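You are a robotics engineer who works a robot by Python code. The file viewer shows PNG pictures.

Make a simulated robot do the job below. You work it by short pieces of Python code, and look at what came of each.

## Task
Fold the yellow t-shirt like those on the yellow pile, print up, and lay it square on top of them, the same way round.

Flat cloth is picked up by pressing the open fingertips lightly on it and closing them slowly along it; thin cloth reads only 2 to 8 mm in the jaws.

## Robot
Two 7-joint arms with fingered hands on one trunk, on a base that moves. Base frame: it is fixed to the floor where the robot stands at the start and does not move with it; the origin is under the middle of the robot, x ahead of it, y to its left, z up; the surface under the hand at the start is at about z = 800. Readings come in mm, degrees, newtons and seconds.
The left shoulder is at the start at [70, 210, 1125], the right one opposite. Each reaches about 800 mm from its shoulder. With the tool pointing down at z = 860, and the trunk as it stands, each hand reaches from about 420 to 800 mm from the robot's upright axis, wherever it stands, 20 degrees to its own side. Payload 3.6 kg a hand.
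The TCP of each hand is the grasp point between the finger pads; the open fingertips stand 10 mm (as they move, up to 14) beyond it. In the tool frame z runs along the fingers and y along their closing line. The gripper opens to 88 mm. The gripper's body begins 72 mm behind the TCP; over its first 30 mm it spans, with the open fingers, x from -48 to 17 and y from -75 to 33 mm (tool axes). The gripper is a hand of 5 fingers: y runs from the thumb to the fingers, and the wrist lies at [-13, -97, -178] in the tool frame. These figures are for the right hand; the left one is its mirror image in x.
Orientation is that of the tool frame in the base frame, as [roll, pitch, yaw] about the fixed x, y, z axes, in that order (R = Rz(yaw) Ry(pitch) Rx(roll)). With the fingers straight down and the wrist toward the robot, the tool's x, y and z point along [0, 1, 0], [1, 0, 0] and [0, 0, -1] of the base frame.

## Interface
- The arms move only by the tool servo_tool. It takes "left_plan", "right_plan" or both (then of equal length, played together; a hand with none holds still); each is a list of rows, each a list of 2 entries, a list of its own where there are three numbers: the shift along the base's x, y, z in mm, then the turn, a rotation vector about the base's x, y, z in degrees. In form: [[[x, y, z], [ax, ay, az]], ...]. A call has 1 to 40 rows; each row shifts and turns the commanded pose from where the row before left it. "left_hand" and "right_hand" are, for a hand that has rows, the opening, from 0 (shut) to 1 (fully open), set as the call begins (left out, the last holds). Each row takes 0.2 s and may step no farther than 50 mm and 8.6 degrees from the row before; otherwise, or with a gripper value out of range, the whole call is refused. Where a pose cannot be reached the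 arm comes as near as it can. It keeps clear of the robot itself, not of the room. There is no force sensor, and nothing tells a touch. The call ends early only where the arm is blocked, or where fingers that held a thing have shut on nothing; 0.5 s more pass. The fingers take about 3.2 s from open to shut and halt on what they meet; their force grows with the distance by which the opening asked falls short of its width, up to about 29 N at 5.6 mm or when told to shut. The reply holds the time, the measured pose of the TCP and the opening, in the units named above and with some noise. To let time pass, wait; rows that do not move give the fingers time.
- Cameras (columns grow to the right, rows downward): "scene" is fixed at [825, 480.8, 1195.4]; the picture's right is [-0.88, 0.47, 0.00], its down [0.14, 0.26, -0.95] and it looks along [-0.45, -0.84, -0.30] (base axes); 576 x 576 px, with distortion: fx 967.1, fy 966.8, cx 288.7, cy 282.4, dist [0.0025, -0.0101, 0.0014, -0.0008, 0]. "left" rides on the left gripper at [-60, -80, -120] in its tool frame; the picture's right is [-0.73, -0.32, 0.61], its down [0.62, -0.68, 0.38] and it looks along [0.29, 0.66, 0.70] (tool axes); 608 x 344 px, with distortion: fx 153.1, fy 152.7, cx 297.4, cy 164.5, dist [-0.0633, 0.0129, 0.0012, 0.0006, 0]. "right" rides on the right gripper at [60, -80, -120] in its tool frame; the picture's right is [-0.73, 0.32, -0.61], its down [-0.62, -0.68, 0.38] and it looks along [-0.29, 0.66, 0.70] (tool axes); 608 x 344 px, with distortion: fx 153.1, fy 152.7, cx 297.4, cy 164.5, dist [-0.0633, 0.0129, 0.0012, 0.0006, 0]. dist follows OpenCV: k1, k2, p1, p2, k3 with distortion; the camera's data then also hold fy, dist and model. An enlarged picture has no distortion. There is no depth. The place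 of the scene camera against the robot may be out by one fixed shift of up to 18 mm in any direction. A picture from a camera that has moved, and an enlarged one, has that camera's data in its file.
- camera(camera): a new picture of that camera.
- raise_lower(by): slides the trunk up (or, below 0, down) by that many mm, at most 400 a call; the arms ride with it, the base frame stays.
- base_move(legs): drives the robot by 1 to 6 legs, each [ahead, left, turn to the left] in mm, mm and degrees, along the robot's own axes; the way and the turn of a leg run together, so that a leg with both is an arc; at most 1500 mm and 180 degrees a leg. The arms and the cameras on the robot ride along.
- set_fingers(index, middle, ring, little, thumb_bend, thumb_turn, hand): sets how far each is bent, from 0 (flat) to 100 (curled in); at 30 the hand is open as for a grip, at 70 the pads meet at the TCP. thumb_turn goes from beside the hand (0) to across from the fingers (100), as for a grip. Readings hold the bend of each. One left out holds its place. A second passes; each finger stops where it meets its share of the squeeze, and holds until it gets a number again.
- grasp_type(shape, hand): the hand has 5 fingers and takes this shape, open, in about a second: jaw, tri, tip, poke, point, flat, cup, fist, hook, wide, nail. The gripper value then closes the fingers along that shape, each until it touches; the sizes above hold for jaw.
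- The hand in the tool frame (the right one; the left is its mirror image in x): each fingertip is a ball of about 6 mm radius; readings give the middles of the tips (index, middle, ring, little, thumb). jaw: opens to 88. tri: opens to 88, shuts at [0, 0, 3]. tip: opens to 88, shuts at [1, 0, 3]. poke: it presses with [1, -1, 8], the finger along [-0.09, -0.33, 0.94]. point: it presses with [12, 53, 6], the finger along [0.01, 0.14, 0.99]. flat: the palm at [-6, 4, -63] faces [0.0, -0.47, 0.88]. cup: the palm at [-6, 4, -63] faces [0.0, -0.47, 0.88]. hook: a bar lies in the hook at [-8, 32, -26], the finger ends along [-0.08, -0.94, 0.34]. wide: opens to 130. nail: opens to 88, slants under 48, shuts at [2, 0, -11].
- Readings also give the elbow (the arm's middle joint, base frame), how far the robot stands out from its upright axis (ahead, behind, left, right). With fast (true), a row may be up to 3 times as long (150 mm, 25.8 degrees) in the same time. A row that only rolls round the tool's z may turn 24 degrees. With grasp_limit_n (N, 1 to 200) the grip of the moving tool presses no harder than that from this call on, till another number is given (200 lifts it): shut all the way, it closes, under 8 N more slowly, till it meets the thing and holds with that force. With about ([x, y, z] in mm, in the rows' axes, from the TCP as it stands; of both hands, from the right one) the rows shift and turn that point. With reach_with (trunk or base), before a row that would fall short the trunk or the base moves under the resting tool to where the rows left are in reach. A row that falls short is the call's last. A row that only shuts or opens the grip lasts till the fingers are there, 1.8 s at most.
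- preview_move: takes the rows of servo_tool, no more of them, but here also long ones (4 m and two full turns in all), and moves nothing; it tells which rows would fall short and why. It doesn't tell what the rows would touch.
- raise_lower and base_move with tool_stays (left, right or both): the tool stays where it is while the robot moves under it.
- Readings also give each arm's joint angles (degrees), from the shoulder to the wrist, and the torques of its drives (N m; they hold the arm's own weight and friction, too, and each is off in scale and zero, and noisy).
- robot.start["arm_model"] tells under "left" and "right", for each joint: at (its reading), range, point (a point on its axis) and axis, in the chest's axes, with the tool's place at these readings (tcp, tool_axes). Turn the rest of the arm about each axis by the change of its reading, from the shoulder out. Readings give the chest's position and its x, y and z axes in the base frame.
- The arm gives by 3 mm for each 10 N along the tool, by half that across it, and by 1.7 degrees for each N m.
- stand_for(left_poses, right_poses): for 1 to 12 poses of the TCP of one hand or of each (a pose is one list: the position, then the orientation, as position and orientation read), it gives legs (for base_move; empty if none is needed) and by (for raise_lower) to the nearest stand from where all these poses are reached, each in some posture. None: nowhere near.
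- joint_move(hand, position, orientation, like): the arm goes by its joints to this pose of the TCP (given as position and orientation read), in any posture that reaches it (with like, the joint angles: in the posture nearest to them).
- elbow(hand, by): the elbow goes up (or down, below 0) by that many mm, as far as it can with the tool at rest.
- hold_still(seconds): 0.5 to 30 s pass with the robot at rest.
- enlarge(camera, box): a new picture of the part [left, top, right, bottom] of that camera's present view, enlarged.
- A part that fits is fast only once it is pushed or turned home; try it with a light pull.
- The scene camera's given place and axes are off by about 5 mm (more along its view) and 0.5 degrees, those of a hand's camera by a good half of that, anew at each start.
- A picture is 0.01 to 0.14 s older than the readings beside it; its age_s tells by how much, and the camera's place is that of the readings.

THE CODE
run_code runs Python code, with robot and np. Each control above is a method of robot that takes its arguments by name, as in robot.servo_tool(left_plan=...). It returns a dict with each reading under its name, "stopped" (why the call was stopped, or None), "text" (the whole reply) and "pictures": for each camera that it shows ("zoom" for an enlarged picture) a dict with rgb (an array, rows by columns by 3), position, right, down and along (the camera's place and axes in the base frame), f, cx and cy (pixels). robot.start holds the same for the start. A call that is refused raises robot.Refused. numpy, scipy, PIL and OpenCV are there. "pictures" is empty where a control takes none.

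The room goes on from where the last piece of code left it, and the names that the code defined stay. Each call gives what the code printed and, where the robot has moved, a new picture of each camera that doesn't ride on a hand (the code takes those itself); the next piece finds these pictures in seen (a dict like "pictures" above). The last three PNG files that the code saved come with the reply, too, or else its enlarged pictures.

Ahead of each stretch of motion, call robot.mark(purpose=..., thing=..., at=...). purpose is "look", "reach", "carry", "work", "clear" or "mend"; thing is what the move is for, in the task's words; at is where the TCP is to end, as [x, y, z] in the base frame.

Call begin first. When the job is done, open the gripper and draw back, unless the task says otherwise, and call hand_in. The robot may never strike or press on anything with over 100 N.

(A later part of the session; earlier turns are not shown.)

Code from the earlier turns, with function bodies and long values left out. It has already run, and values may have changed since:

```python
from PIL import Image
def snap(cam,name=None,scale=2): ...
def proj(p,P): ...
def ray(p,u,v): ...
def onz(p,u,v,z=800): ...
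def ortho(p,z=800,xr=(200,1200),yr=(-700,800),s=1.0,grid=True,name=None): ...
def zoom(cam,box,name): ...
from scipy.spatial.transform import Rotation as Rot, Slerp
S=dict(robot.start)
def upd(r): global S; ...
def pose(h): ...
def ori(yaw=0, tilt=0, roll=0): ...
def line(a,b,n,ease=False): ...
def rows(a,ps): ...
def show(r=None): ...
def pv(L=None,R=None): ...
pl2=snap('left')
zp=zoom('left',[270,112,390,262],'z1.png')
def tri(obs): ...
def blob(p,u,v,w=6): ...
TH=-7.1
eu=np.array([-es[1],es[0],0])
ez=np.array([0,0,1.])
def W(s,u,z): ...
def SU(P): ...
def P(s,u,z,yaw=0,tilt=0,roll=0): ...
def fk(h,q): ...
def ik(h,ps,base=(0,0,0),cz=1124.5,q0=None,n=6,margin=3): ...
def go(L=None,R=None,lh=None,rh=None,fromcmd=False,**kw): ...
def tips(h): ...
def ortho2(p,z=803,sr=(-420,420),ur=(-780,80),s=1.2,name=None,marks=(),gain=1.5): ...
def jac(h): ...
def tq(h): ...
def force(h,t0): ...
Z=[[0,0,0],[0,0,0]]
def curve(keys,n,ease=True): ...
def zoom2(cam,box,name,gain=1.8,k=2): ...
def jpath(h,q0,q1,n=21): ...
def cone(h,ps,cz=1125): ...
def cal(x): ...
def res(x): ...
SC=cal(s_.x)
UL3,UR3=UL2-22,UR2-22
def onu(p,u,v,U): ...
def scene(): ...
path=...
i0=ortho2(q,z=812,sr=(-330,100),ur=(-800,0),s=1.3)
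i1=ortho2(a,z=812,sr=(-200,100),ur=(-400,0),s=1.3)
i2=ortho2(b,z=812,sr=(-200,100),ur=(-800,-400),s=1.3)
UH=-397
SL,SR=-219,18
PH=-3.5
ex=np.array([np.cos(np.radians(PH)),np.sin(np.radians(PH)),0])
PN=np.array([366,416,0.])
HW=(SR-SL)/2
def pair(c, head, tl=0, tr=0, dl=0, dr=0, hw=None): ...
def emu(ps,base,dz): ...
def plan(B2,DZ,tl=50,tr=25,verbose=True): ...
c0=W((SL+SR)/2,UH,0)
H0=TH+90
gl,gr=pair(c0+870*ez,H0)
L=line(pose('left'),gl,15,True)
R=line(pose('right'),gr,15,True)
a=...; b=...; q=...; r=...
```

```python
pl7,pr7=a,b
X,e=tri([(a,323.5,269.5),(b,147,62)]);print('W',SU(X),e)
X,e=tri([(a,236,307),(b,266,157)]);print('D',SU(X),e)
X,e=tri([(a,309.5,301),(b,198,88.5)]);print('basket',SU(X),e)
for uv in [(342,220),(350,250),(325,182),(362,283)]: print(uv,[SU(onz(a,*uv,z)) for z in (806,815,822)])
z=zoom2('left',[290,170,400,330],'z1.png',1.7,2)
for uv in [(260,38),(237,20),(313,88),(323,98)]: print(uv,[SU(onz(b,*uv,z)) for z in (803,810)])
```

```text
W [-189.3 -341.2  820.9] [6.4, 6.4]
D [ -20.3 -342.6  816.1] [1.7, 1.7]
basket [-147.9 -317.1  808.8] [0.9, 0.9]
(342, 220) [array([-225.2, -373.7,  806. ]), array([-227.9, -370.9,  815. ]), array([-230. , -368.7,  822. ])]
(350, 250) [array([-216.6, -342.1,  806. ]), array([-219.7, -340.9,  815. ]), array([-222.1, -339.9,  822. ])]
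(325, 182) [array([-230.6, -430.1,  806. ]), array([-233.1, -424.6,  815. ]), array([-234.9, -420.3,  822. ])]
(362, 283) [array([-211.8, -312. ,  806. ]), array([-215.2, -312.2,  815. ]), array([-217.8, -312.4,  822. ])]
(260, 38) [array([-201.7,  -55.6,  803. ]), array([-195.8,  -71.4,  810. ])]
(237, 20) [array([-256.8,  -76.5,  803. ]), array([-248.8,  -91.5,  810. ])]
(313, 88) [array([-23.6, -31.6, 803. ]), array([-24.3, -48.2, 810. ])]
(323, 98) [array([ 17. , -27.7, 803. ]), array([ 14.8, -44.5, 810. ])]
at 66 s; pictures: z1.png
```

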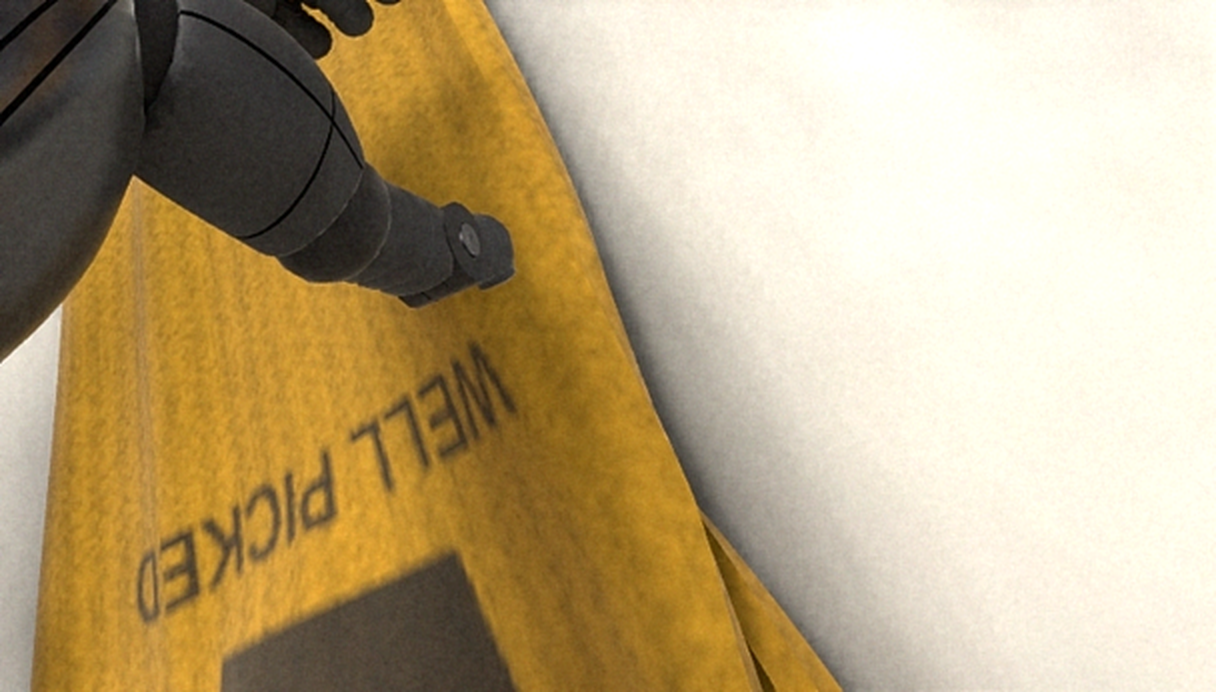

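```python
SL,SR=-209,17; HW=(SR-SL)/2; c0=W((SL+SR)/2,UH,0)
zs_=[858,844,832,823,817,812.5,809.5]
pp=[pair(c0+z*ez,H0) for z in zs_]
r=go([p[0] for p in pp],[p[1] for p in pp],0.78,0.78)
for h in('left','right'): print(tq(h),[SU(t) for t in tips(h)],S[h+'_bend'])
z=zoom2('left',[260,130,400,280],'z1.png',1.7,1.5);z=zoom2('right',[210,130,350,280],'z2.png',1.7,1.5)
```

```text
t 67.3 stopped None base [-0.4, 0.2, -0.3] chest [2.6, -0.8, 1124.8]
left [403.8, -169.4, 813.0] [179.7, -0.1, -7.3] open 67.6 elbow [376.0, 197.0, 1093.0] q [85.9, 2.6, -109.7, 86.9, 99.1, -33.8, -19.7]
right [627.2, -197.5, 812.7] [179.7, 0.1, 172.8] open 68.4 elbow [338.0, -333.0, 1035.0] q [69.5, 28.7, -70.6, 43.6, 107.6, -72.3, -77.9]
[ 9.79 -2.51  3.03  3.1   0.1   0.02 -0.06] [array([-214.6, -437.1,  810.4]), array([-199.5, -436.9,  810.1]), array([-186.8, -437.6,  813.7]), array([-172.5, -438.1,  825.8]), array([-208.1, -355. ,  810.9])] [39.0, 39.0, 39.0, 39.0, 39.0, 99.0]
[16.1   1.05  1.55  0.51  0.05 -0.19  0.  ] [array([  11.7, -356.7,  808.7]), array([  26.5, -357.4,  809.8]), array([  39. , -356.4,  813.2]), array([  52.1, -358.4,  825.1]), array([  15.7, -438.2,  810.6])] [39.0, 39.0, 39.0, 41.0, 39.0, 99.0]
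at 67 s; pictures: scene, z1.png, z2.png
```

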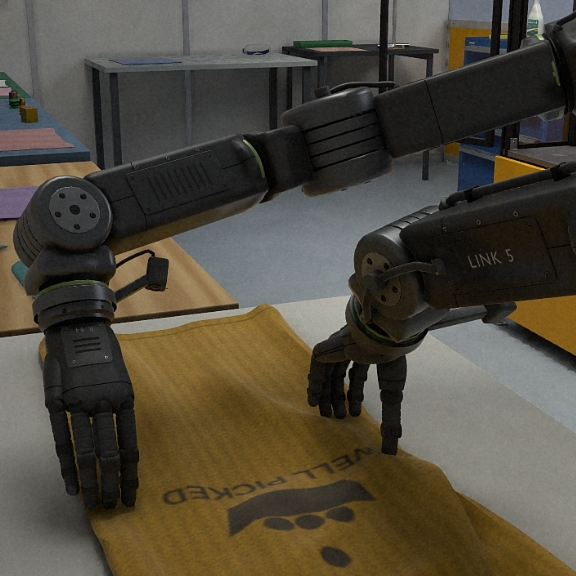

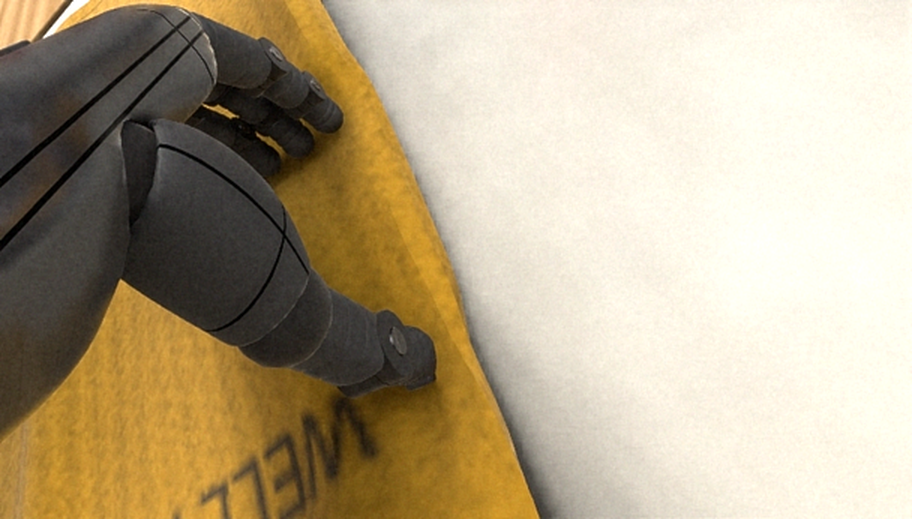

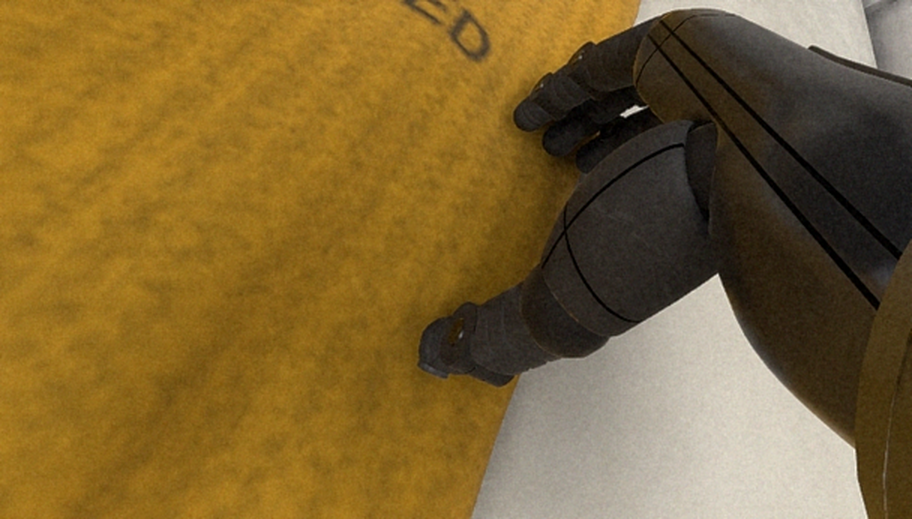

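```python
r=upd(robot.servo_tool(left_plan=[Z]*3,right_plan=[Z]*3,left_hand=0,right_hand=0)); show()
for h in('left','right'): print(tq(h),[SU(t) for t in tips(h)],S[h+'_bend'])
z=zoom2('left',[240,130,400,290],'z1.png',1.7,1.5);z=zoom2('right',[210,130,370,290],'z2.png',1.7,1.5)
```

```text
t 71.7 stopped None base [-0.4, 0.2, -0.3] chest [1.7, -0.3, 1124.5]
left [403.3, -169.3, 814.1] [179.7, -0.2, -7.3] open 0.0 elbow [376.0, 196.0, 1093.0] q [85.9, 2.5, -109.6, 86.8, 99.2, -34.0, -19.9]
right [627.6, -196.3, 812.9] [179.9, 0.1, 172.9] open 0.0 elbow [339.0, -331.0, 1035.0] q [69.7, 28.1, -70.6, 42.8, 107.5, -72.6, -78.2]
[ 9.32 -1.36  2.4   2.41 -0.08 -0.15 -0.09] [array([-215.9, -396.8,  811.1]), array([-199.8, -396. ,  810. ]), array([-186.4, -396.7,  813.4]), array([-173.3, -397.1,  824.9]), array([-208.9, -381.2,  812.3])] [71.0, 71.0, 72.0, 72.0, 61.0, 100.0]
[16.19  1.8   1.06 -0.3  -0.4  -0.13 -0.02] [array([  11.1, -393.2,  808.5]), array([  26.5, -392.8,  809.2]), array([  38.8, -396. ,  812.1]), array([  50.9, -395.3,  823. ]), array([  14.1, -407.4,  810.8])] [70.0, 71.0, 72.0, 72.0, 64.0, 100.0]
at 72 s; pictures: scene, z1.png, z2.png
```

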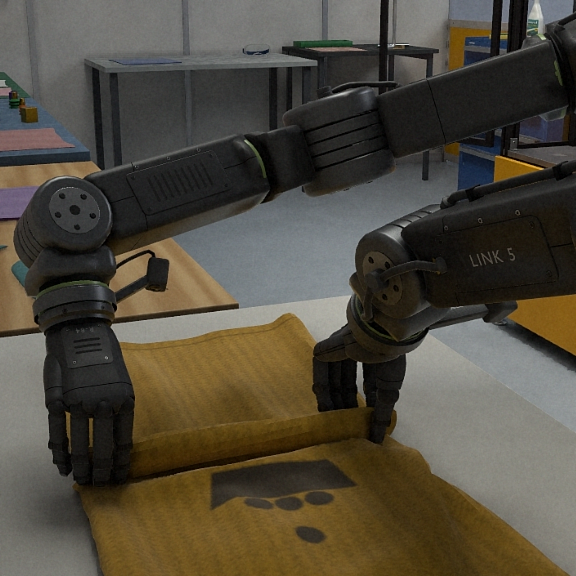

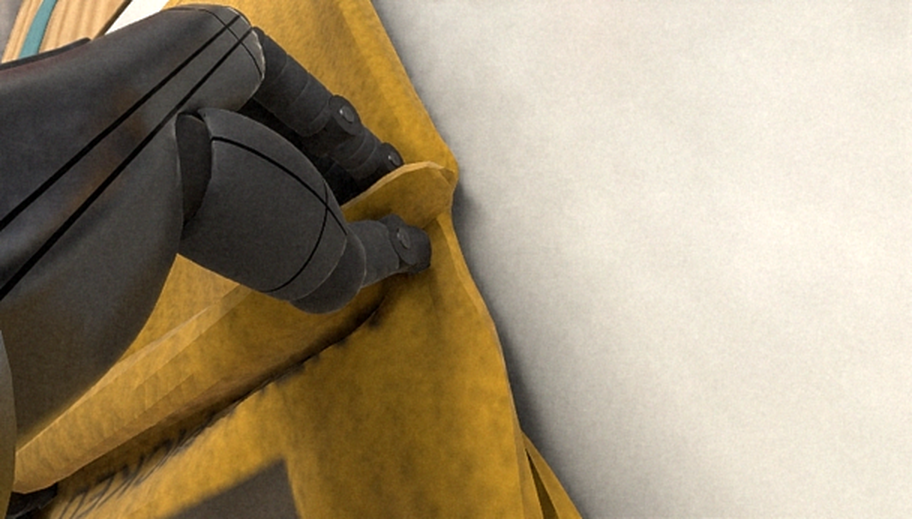

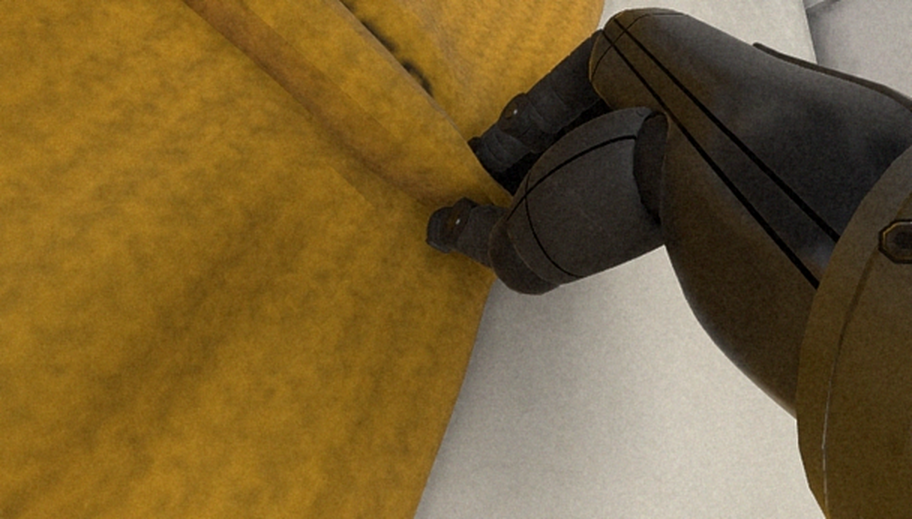

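```python
robot.mark(purpose='work',thing='yellow t-shirt, fold in half',at=W(SL,UH+45,1205).round().tolist())
K=[(0,818),(1,830),(4,848),(10,870),(18,895),(26,918),(32,935),(36,945)]
pp=[pair(c0+u*eu+(z+4)*ez,H0) for u,z in K]
r=go([p[0] for p in pp],[p[1] for p in pp])
a=snap('left');b=snap('right')
```

```text
t 73.8 stopped None base [-0.4, 0.2, -0.3] chest [4.1, -0.9, 1123.9]
left [408.9, -134.0, 944.3] [-179.6, 0.2, -6.9] open 0.0 elbow [373.0, 244.0, 1170.0] q [99.6, 11.6, -100.7, 97.6, 108.8, -44.7, -17.5]
right [633.1, -163.5, 945.7] [180.0, 0.0, 172.8] open 0.0 elbow [349.0, -342.0, 1115.0] q [87.5, 30.6, -83.7, 52.7, 118.2, -75.1, -64.7]
at 74 s; pictures: scene, left.png, right.png
```

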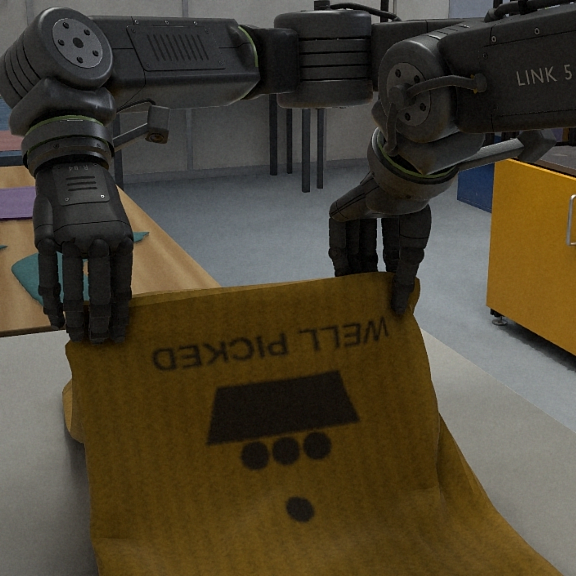

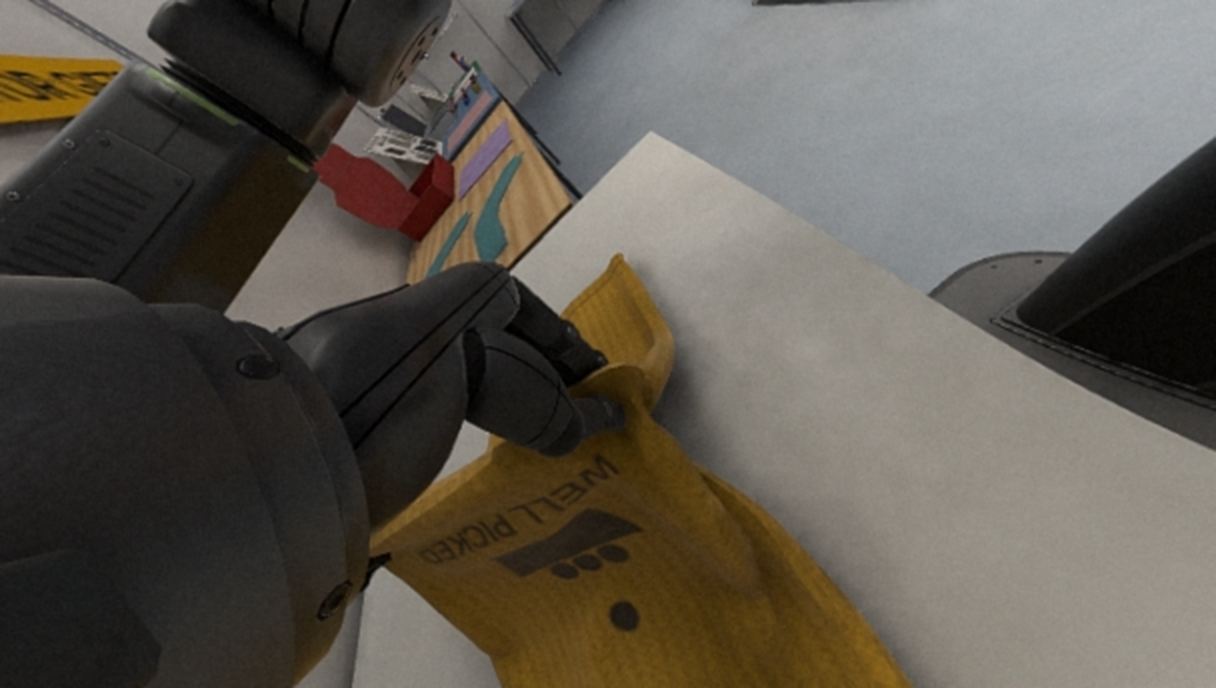

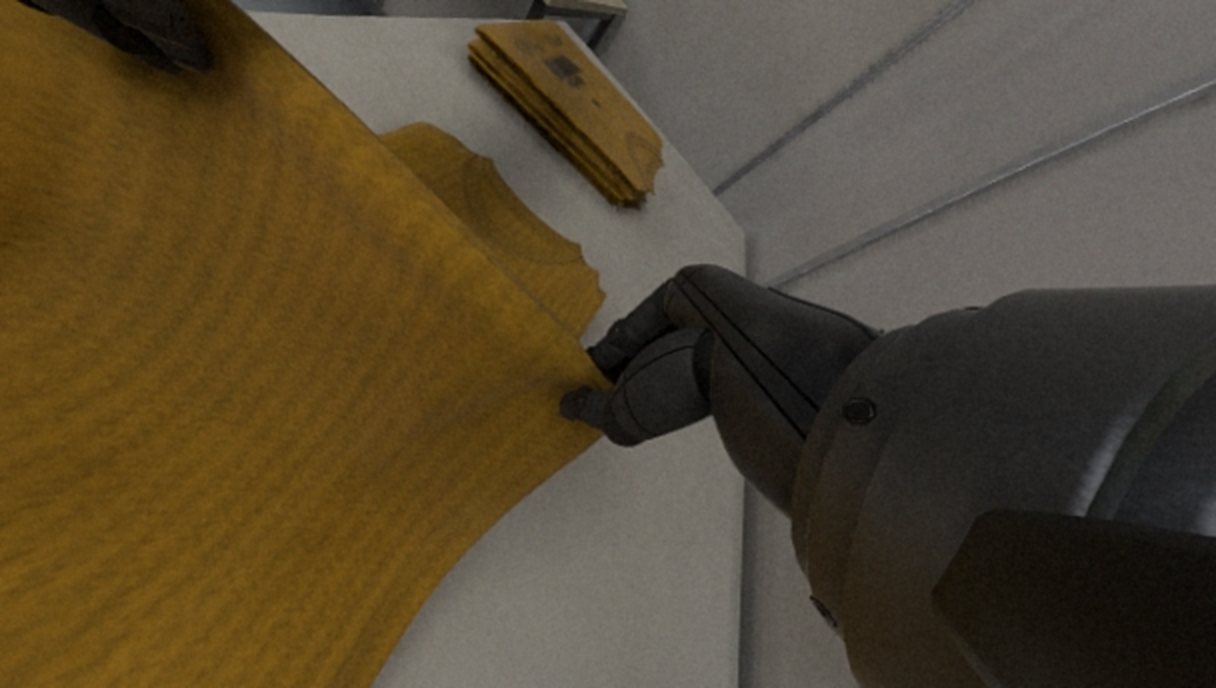

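```python
pr8=b; zpile=zoom2('right',[225,0,345,115],'zz.png',1.7,2)
r=upd(robot.raise_lower(by=250)); show()
a=snap('left');b=snap('right')
```

```text
t 77.9 stopped None base [-0.4, 0.2, -0.3] chest [5.5, -1.3, 1374.7]
left [409.6, -133.9, 1193.1] [-179.6, 0.3, -6.9] open 0.0 elbow [373.0, 244.0, 1422.0] q [99.9, 11.6, -101.3, 97.8, 109.1, -44.0, -17.7]
right [633.8, -163.7, 1194.8] [179.9, 0.0, 172.8] open 0.0 elbow [348.0, -343.0, 1366.0] q [87.5, 30.8, -84.1, 53.1, 118.5, -74.8, -64.7]
at 79 s; pictures: scene, zz.png, left.png, right.png
```

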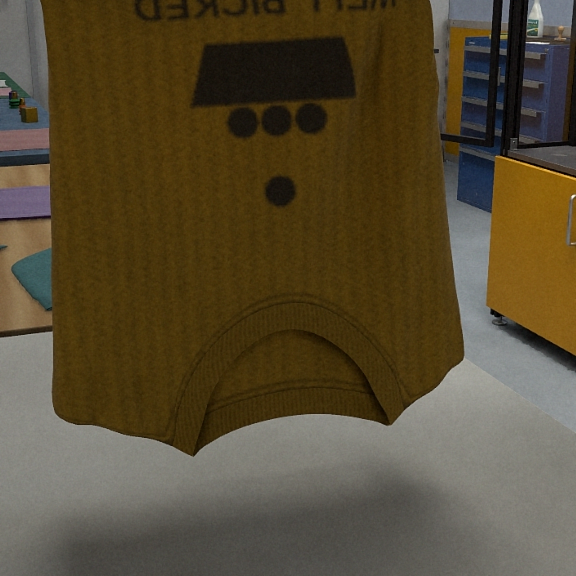

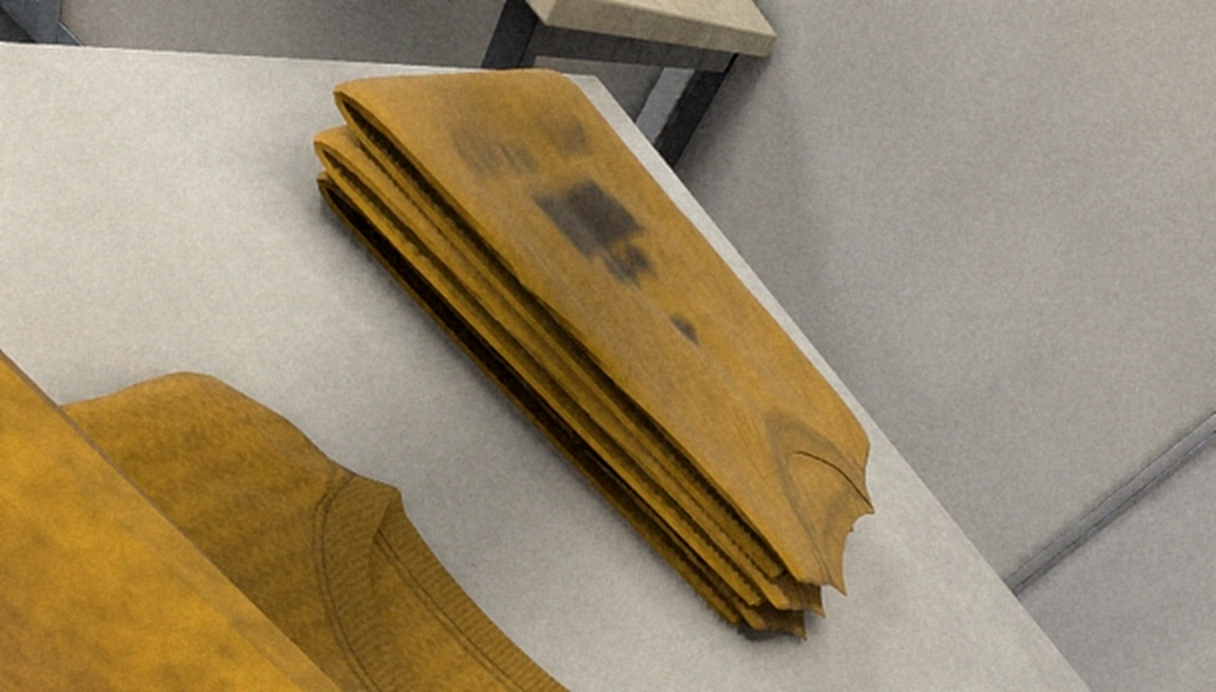

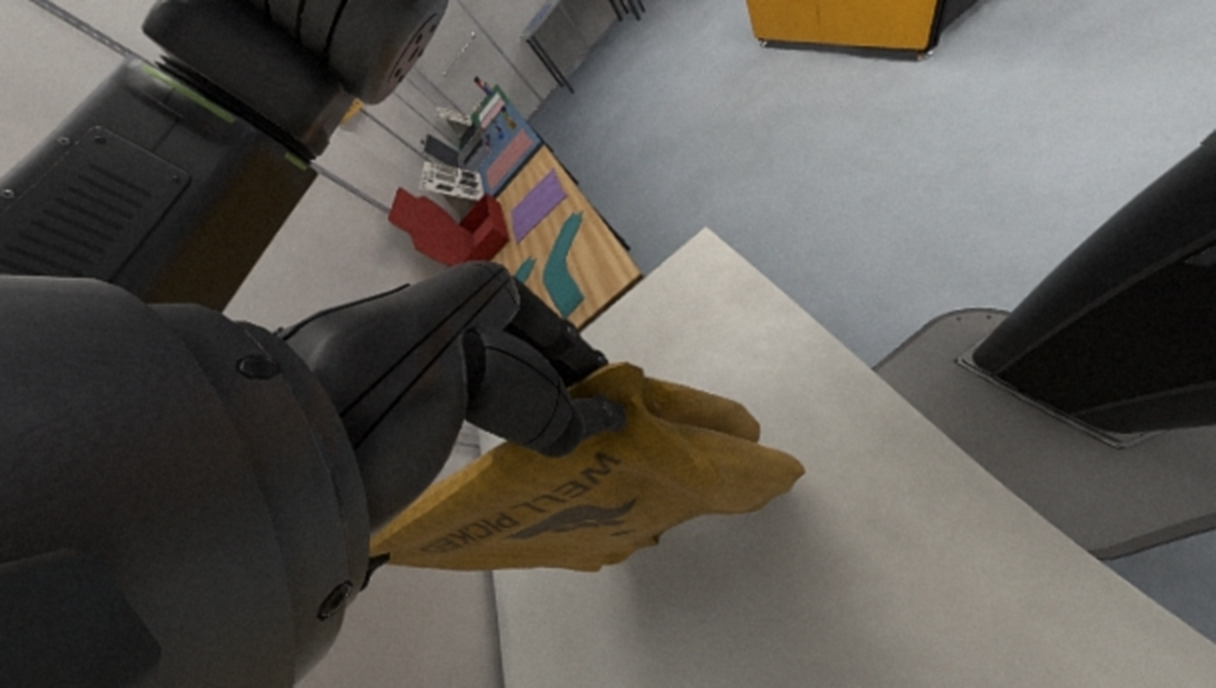

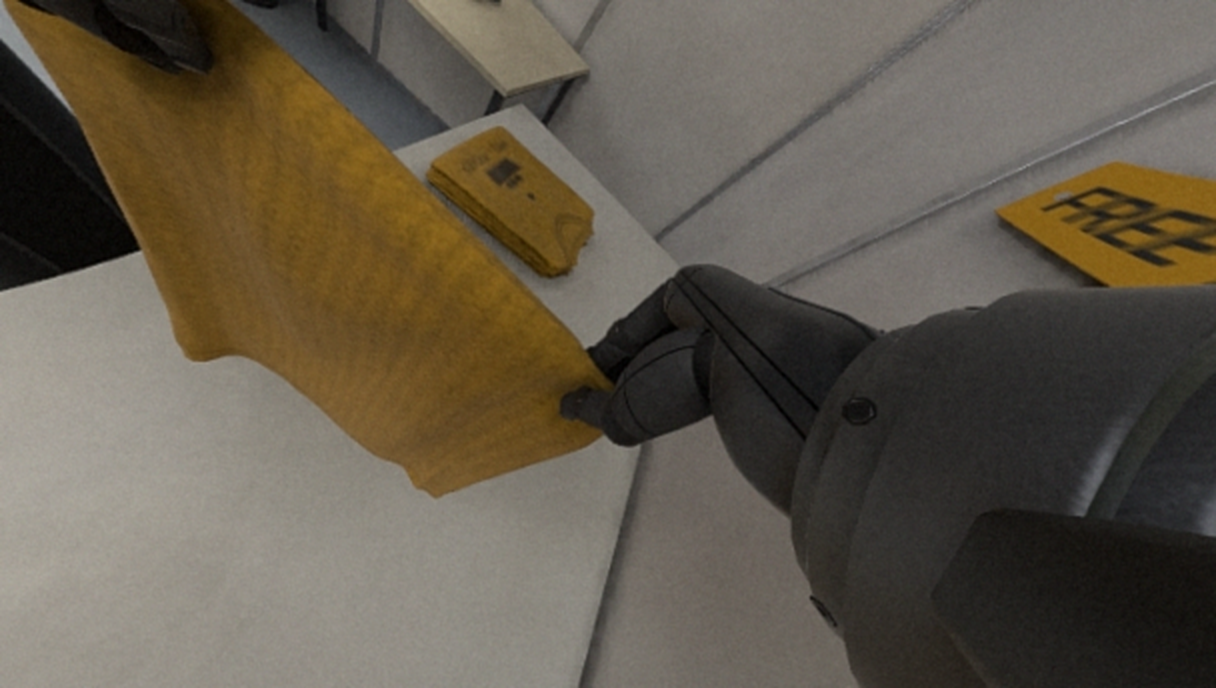

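```python
q=scene()
for uv in [(194,456),(389,425),(55,412),(464,358),(281,191),(48,50),(433,20)]: print(uv,onu(SC,*uv,-345))
print('tips',tri([(zpile,423,297.5),(zp,341,23)]),tri([(zpile,437,256),(zp,257,39)]),'dot',tri([(zpile,342,163.5),(zp,264,139)]),'corner',tri([(zpile,168,46),(zp,334,312)]))
zp8=zoom2('right',[200,45,310,150],'z1.png',1.7,2)
ortho(zp8,z=853,xr=(300,780),yr=(220,620),s=2.2,name='ol.png')
for uv in [(251,47),(294,35),(203,0)]: print('bench',[onz(b,*uv,z).round() for z in (750,800,850)])
print('table corner',onz(b,260,52,800).round())
print('bench tri',tri([(b,251,47),(zpile,273,12.5)]),tri([(b,251,47),(pl2,241,224)]))
```

```text
(194, 456) [ -29.4 -345.   844.3]
(389, 425) [-199.8 -345.   840.8]
(55, 412) [  73.9 -345.   900.3]
(464, 358) [-269.3 -345.   891.7]
(281, 191) [-103.  -345.  1050.9]
(48, 50) [  59.1 -345.  1158.4]
(433, 20) [-225.1 -345.  1172. ]
tips (array([720.2, 317.2, 841. ]), [1.0, 1.0]) (array([728.3, 465.2, 840.9]), [1.6, 1.6]) dot (array([541.8, 402.1, 852.6]), [1.4, 1.4]) corner (array([360.7, 279.6, 851.6]), [2.6, 2.6])
bench [array([267., 890., 750.]), array([294., 790., 800.]), array([320., 691., 850.])]
bench [array([ 371., 1737.,  750.]), array([ 388., 1562.,  800.]), array([ 405., 1387.,  850.])]
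bench [array([-100.,  930.,  750.]), array([-41., 827., 800.]), array([ 18., 724., 850.])]
table corner [345. 821. 800.]
bench tri (array([307.9, 757. , 817.1]), [5.2, 5.2]) (array([324.7, 687.9, 855.3]), [4.8, 4.8])
at 79 s; pictures: z1.png, ol.png
```

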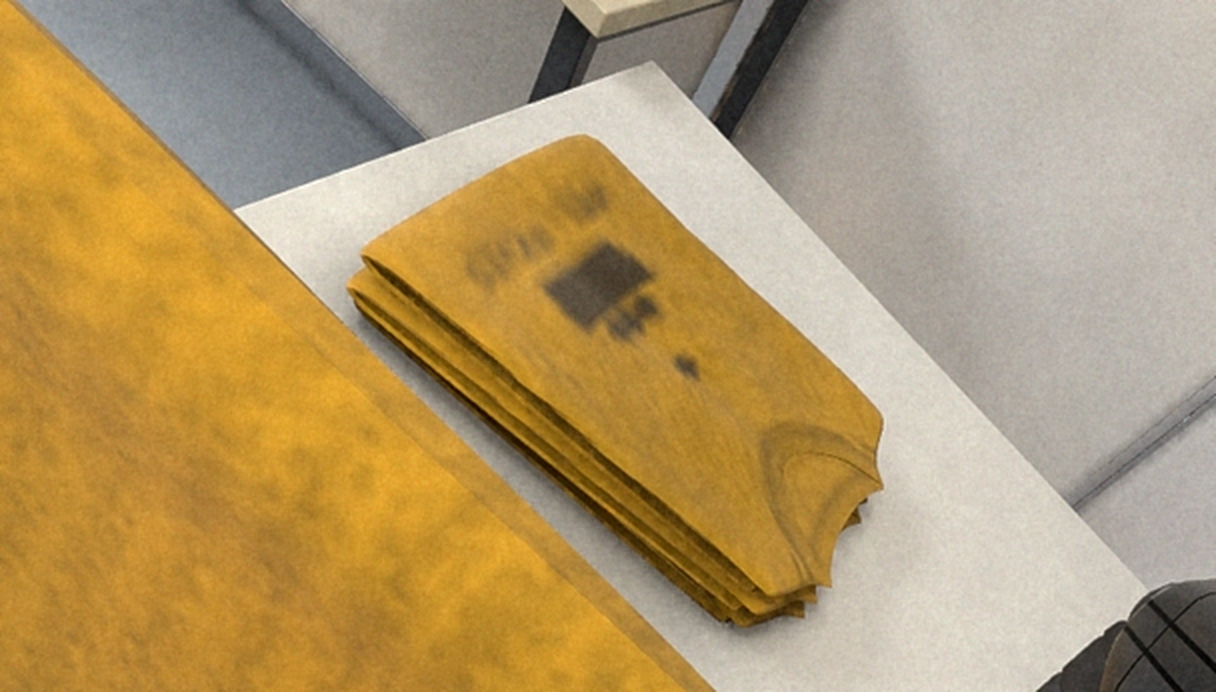

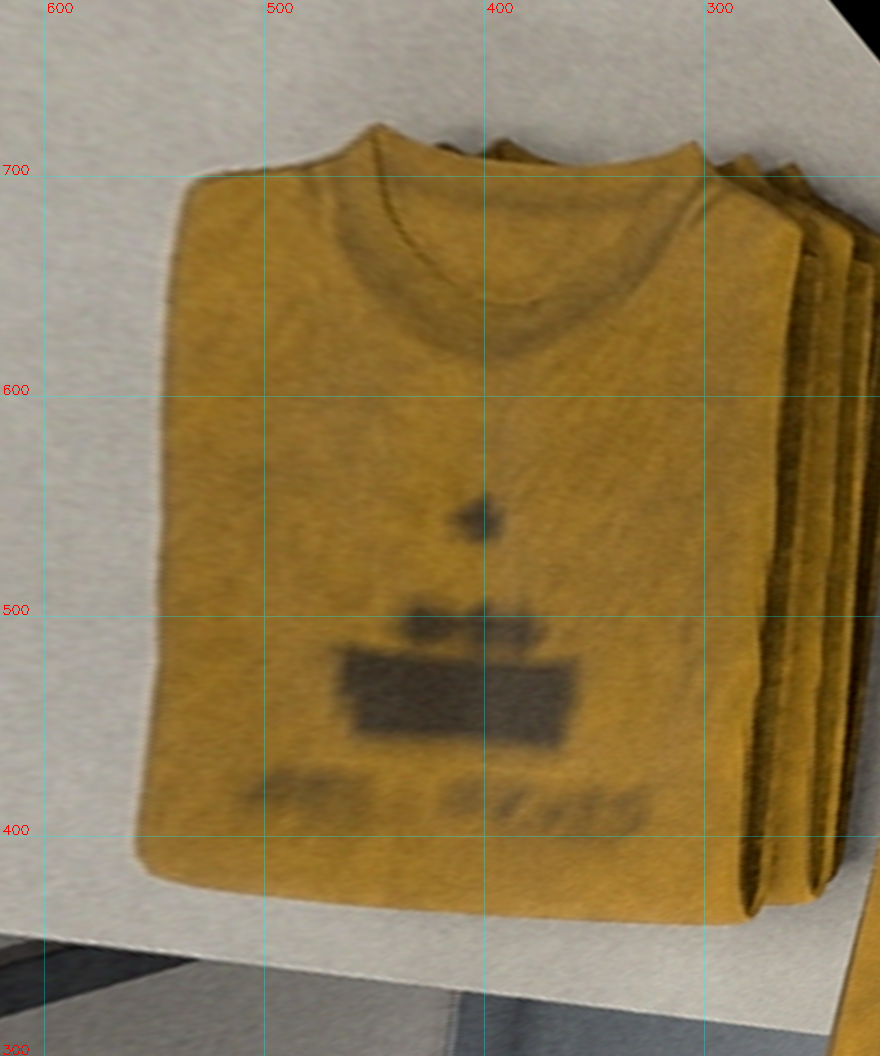

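```python
z=zoom2('left',[270,170,420,300],'z1.png',1.9,2)
z2=zoom2('right',[60,110,300,260],'z2.png',1.7,2)
X,e=tri([(a,402,234),(SC,464,358)]);print('near sh',SU(X),e)
X,e=tri([(a,329,273),(SC,389,425)]);print('near tip',SU(X),e)
X,e=tri([(a,299,285),(SC,194,456)]);print('far tip?',SU(X),e)
X,e=tri([(a,299,285),(SC,55,412)]);print('far sh?',SU(X),e)
X,e=tri([(a,380,215),(b,97,180)]);print('near hem',SU(X),e)
for zz in (860,880,900): print('far hem',SU(onz(b,218,248,zz)))
```

```text
near sh [-248.7 -312.1  907.6] [0.1, 0.1]
near tip [-109.4 -276.1  919.6] [54.7, 54.7]
far tip? [  11.5 -297.7  900.1] [35.8, 35.8]
far sh? [  66.1 -321.9  901. ] [13.3, 13.3]
near hem [-235.4 -392.3  837.4] [13.4, 13.4]
far hem [  50.9 -404.6  860. ]
far hem [  46.9 -406.2  880. ]
far hem [  42.8 -407.9  900. ]
at 79 s; pictures: z1.png, z2.png
```

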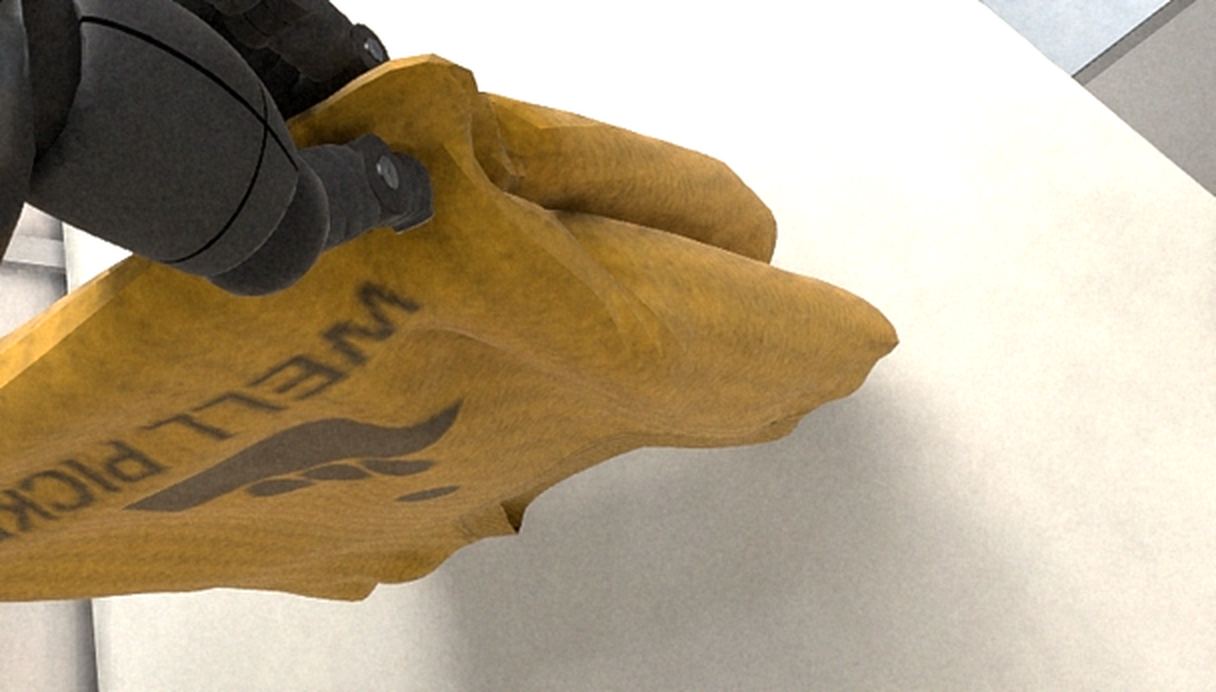

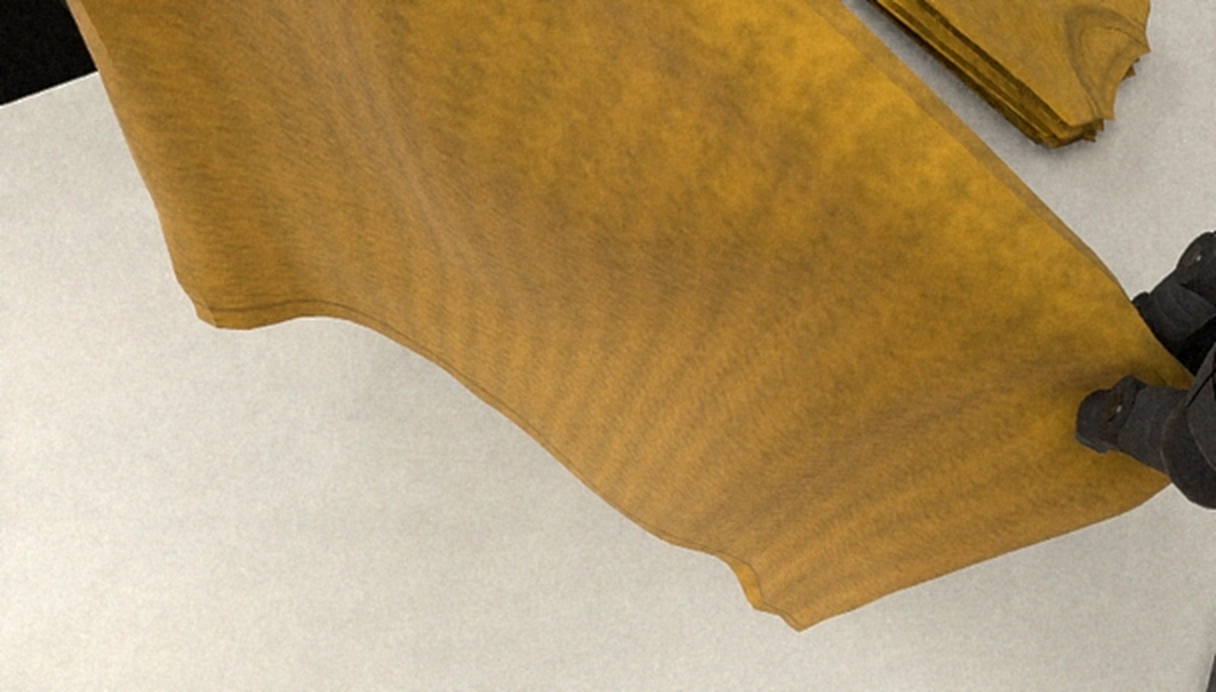

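```python
PH=-4.1; ex=np.array([np.cos(np.radians(PH)),np.sin(np.radians(PH)),0]); ey=np.array([-ex[1],ex[0],0]); PN=np.array([366,417,0.])
LAY=[(410,1180,62,15),(410,1145,62,15),(335,1118,58,18),(255,1067,52,22),(175,996,46,26),(105,927,42,30),(60,892,40,30),(32,877,40,30),(20,885,40,30),(-25,895,40,30),(-35,980,35,20)]
def plan2(B2,n=16):
    B1=S['robot x, y, heading']
    c1=(pose('left')[0]+pose('right')[0])/2
    c2w=PN+400*ex+1215*ez; Rz=Rot.from_euler('z',B1[2]-B2[2],degrees=True)
    c2=Rz.apply(c2w-np.array([B2[0],B2[1],0]))+np.array([B1[0],B1[1],0]); H2=PH+B1[2]-B2[2]
    t=np.arange(1,n+1)/n; t=0.55*t+0.45*(0.5-0.5*np.cos(np.pi*t))
    turn=[pair(c1+(c2-c1)*np.array([k**2,k,k]),H0+(H2-H0)*k,62*k,15*k) for k in t]
    lay=[pair(PN+d*ex+z*ez,PH,tl,tr) for d,z,tl,tr in LAY]
    L=[p[0] for p in turn]+[emu(p[0],B2,0) for p in lay]; R=[p[1] for p in turn]+[emu(p[1],B2,0) for p in lay]
    r=robot.preview_move(left_plan=rows(pose('left'),L),right_plan=rows(pose('right'),R))
    print(B2,r['text'].split('left fingertips')[0])
    return turn
for B2 in [(30,400,-8),(50,400,-6),(40,380,-4),(50,420,-10)]: turn=plan2(B2,18)
```

```text
(30, 400, -8) every row is in reach

(50, 400, -6) every row is in reach

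(40, 380, -4) every row is in reach

(50, 420, -10) every row is in reach
at 79 s; pictures: scene
```

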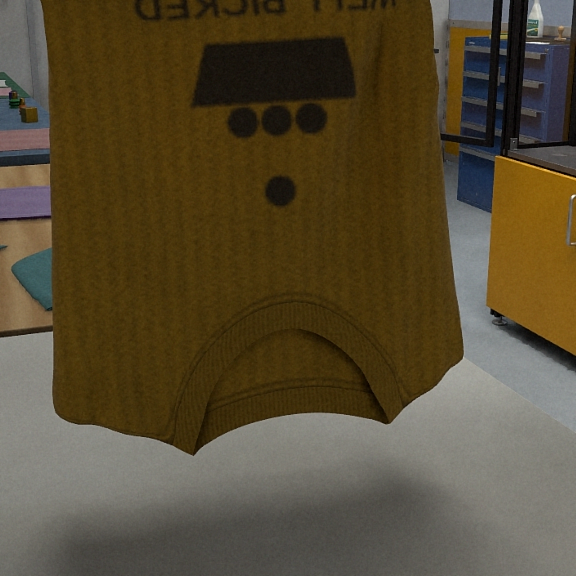

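```python
u,v=proj(b,np.array([835,490,1200.]));print(u,v)
z=zoom2('right',[int(u)-60,max(0,int(v)-45),int(u)+60,int(v)+55],'z1.png',1.7,1.5)
```

```text
368.9715749887059 80.69960127216115
at 79 s; pictures: z1.png
```

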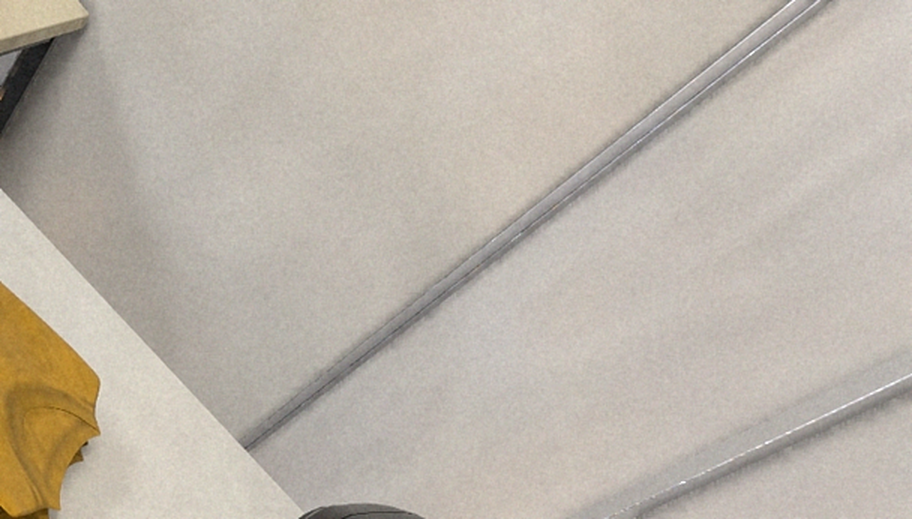

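```python
B2=(35,400,-7)
turn=plan2(B2,19)
robot.mark(purpose='carry',thing='yellow t-shirt, to the yellow pile',at=(PN+32*ex+HW*ey+877*ez).round().tolist())
r=go([p[0] for p in turn],[p[1] for p in turn])
print(np.linalg.norm(pose('left')[0]-pose('right')[0]),S['stands out'])
a=snap('left');b=snap('right')
```

```text
(35, 400, -7) every row is in reach

t 84.2 stopped None base [-0.4, 0.2, -0.3] chest [5.8, 0.2, 1374.1]
left [721.3, 186.1, 1215.8] [-118.1, 0.0, -87.6] open 0.0 elbow [354.0, 311.0, 1439.0] q [105.5, 23.8, -117.6, 64.6, 94.7, -58.5, -136.1]
right [730.4, -38.3, 1215.4] [165.4, -0.2, 92.7] open 0.0 elbow [374.0, -257.0, 1396.0] q [95.1, 14.0, -101.3, 63.7, 53.2, -51.8, 65.0]
224.58479467675454 [760.0, 270.0, 390.0, 330.0]
at 85 s; pictures: scene, left.png, right.png
```

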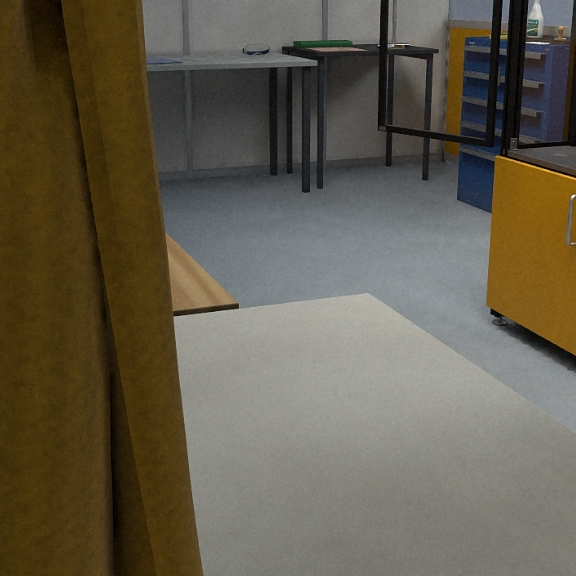

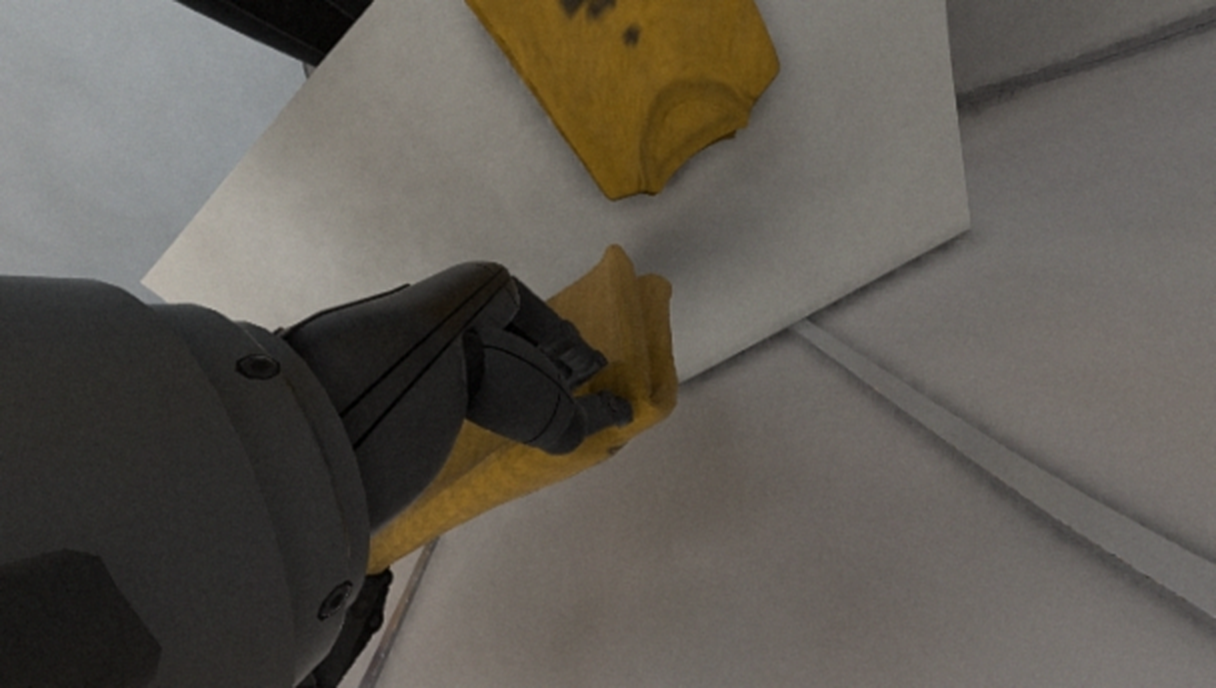

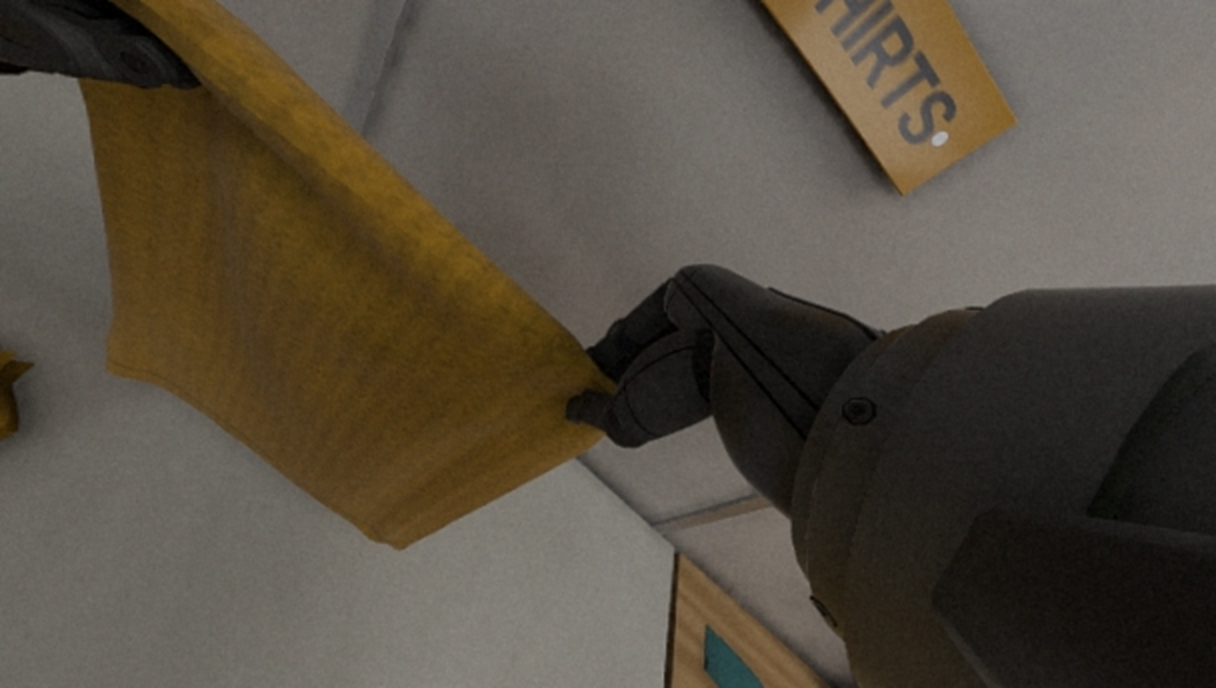

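```python
r=upd(robot.base_move(legs=[[10,401,-6.7]])); show()
a=snap('left');b=snap('right')
i1=ortho(a,z=848,xr=(300,900),yr=(150,700),s=1.3);i2=ortho(b,z=848,xr=(300,900),yr=(150,700),s=1.3)
Image.fromarray(np.hstack([i1,i2])).save('o.png')
```

```text
t 89.2 stopped None base [30.4, 395.8, -5.9] chest [37.6, 394.4, 1374.1]
left [768.9, 501.0, 1215.2] [-118.2, -0.1, -94.0] open 0.0 elbow [417.0, 664.0, 1439.0] q [105.4, 23.9, -117.5, 64.5, 94.8, -58.6, -136.2]
right [753.7, 277.2, 1215.2] [165.4, -0.2, 86.6] open 0.0 elbow [375.0, 98.0, 1395.0] q [95.1, 14.0, -101.3, 63.6, 53.2, -51.8, 65.0]
at 90 s; pictures: scene, left.png, right.png, o.png
```

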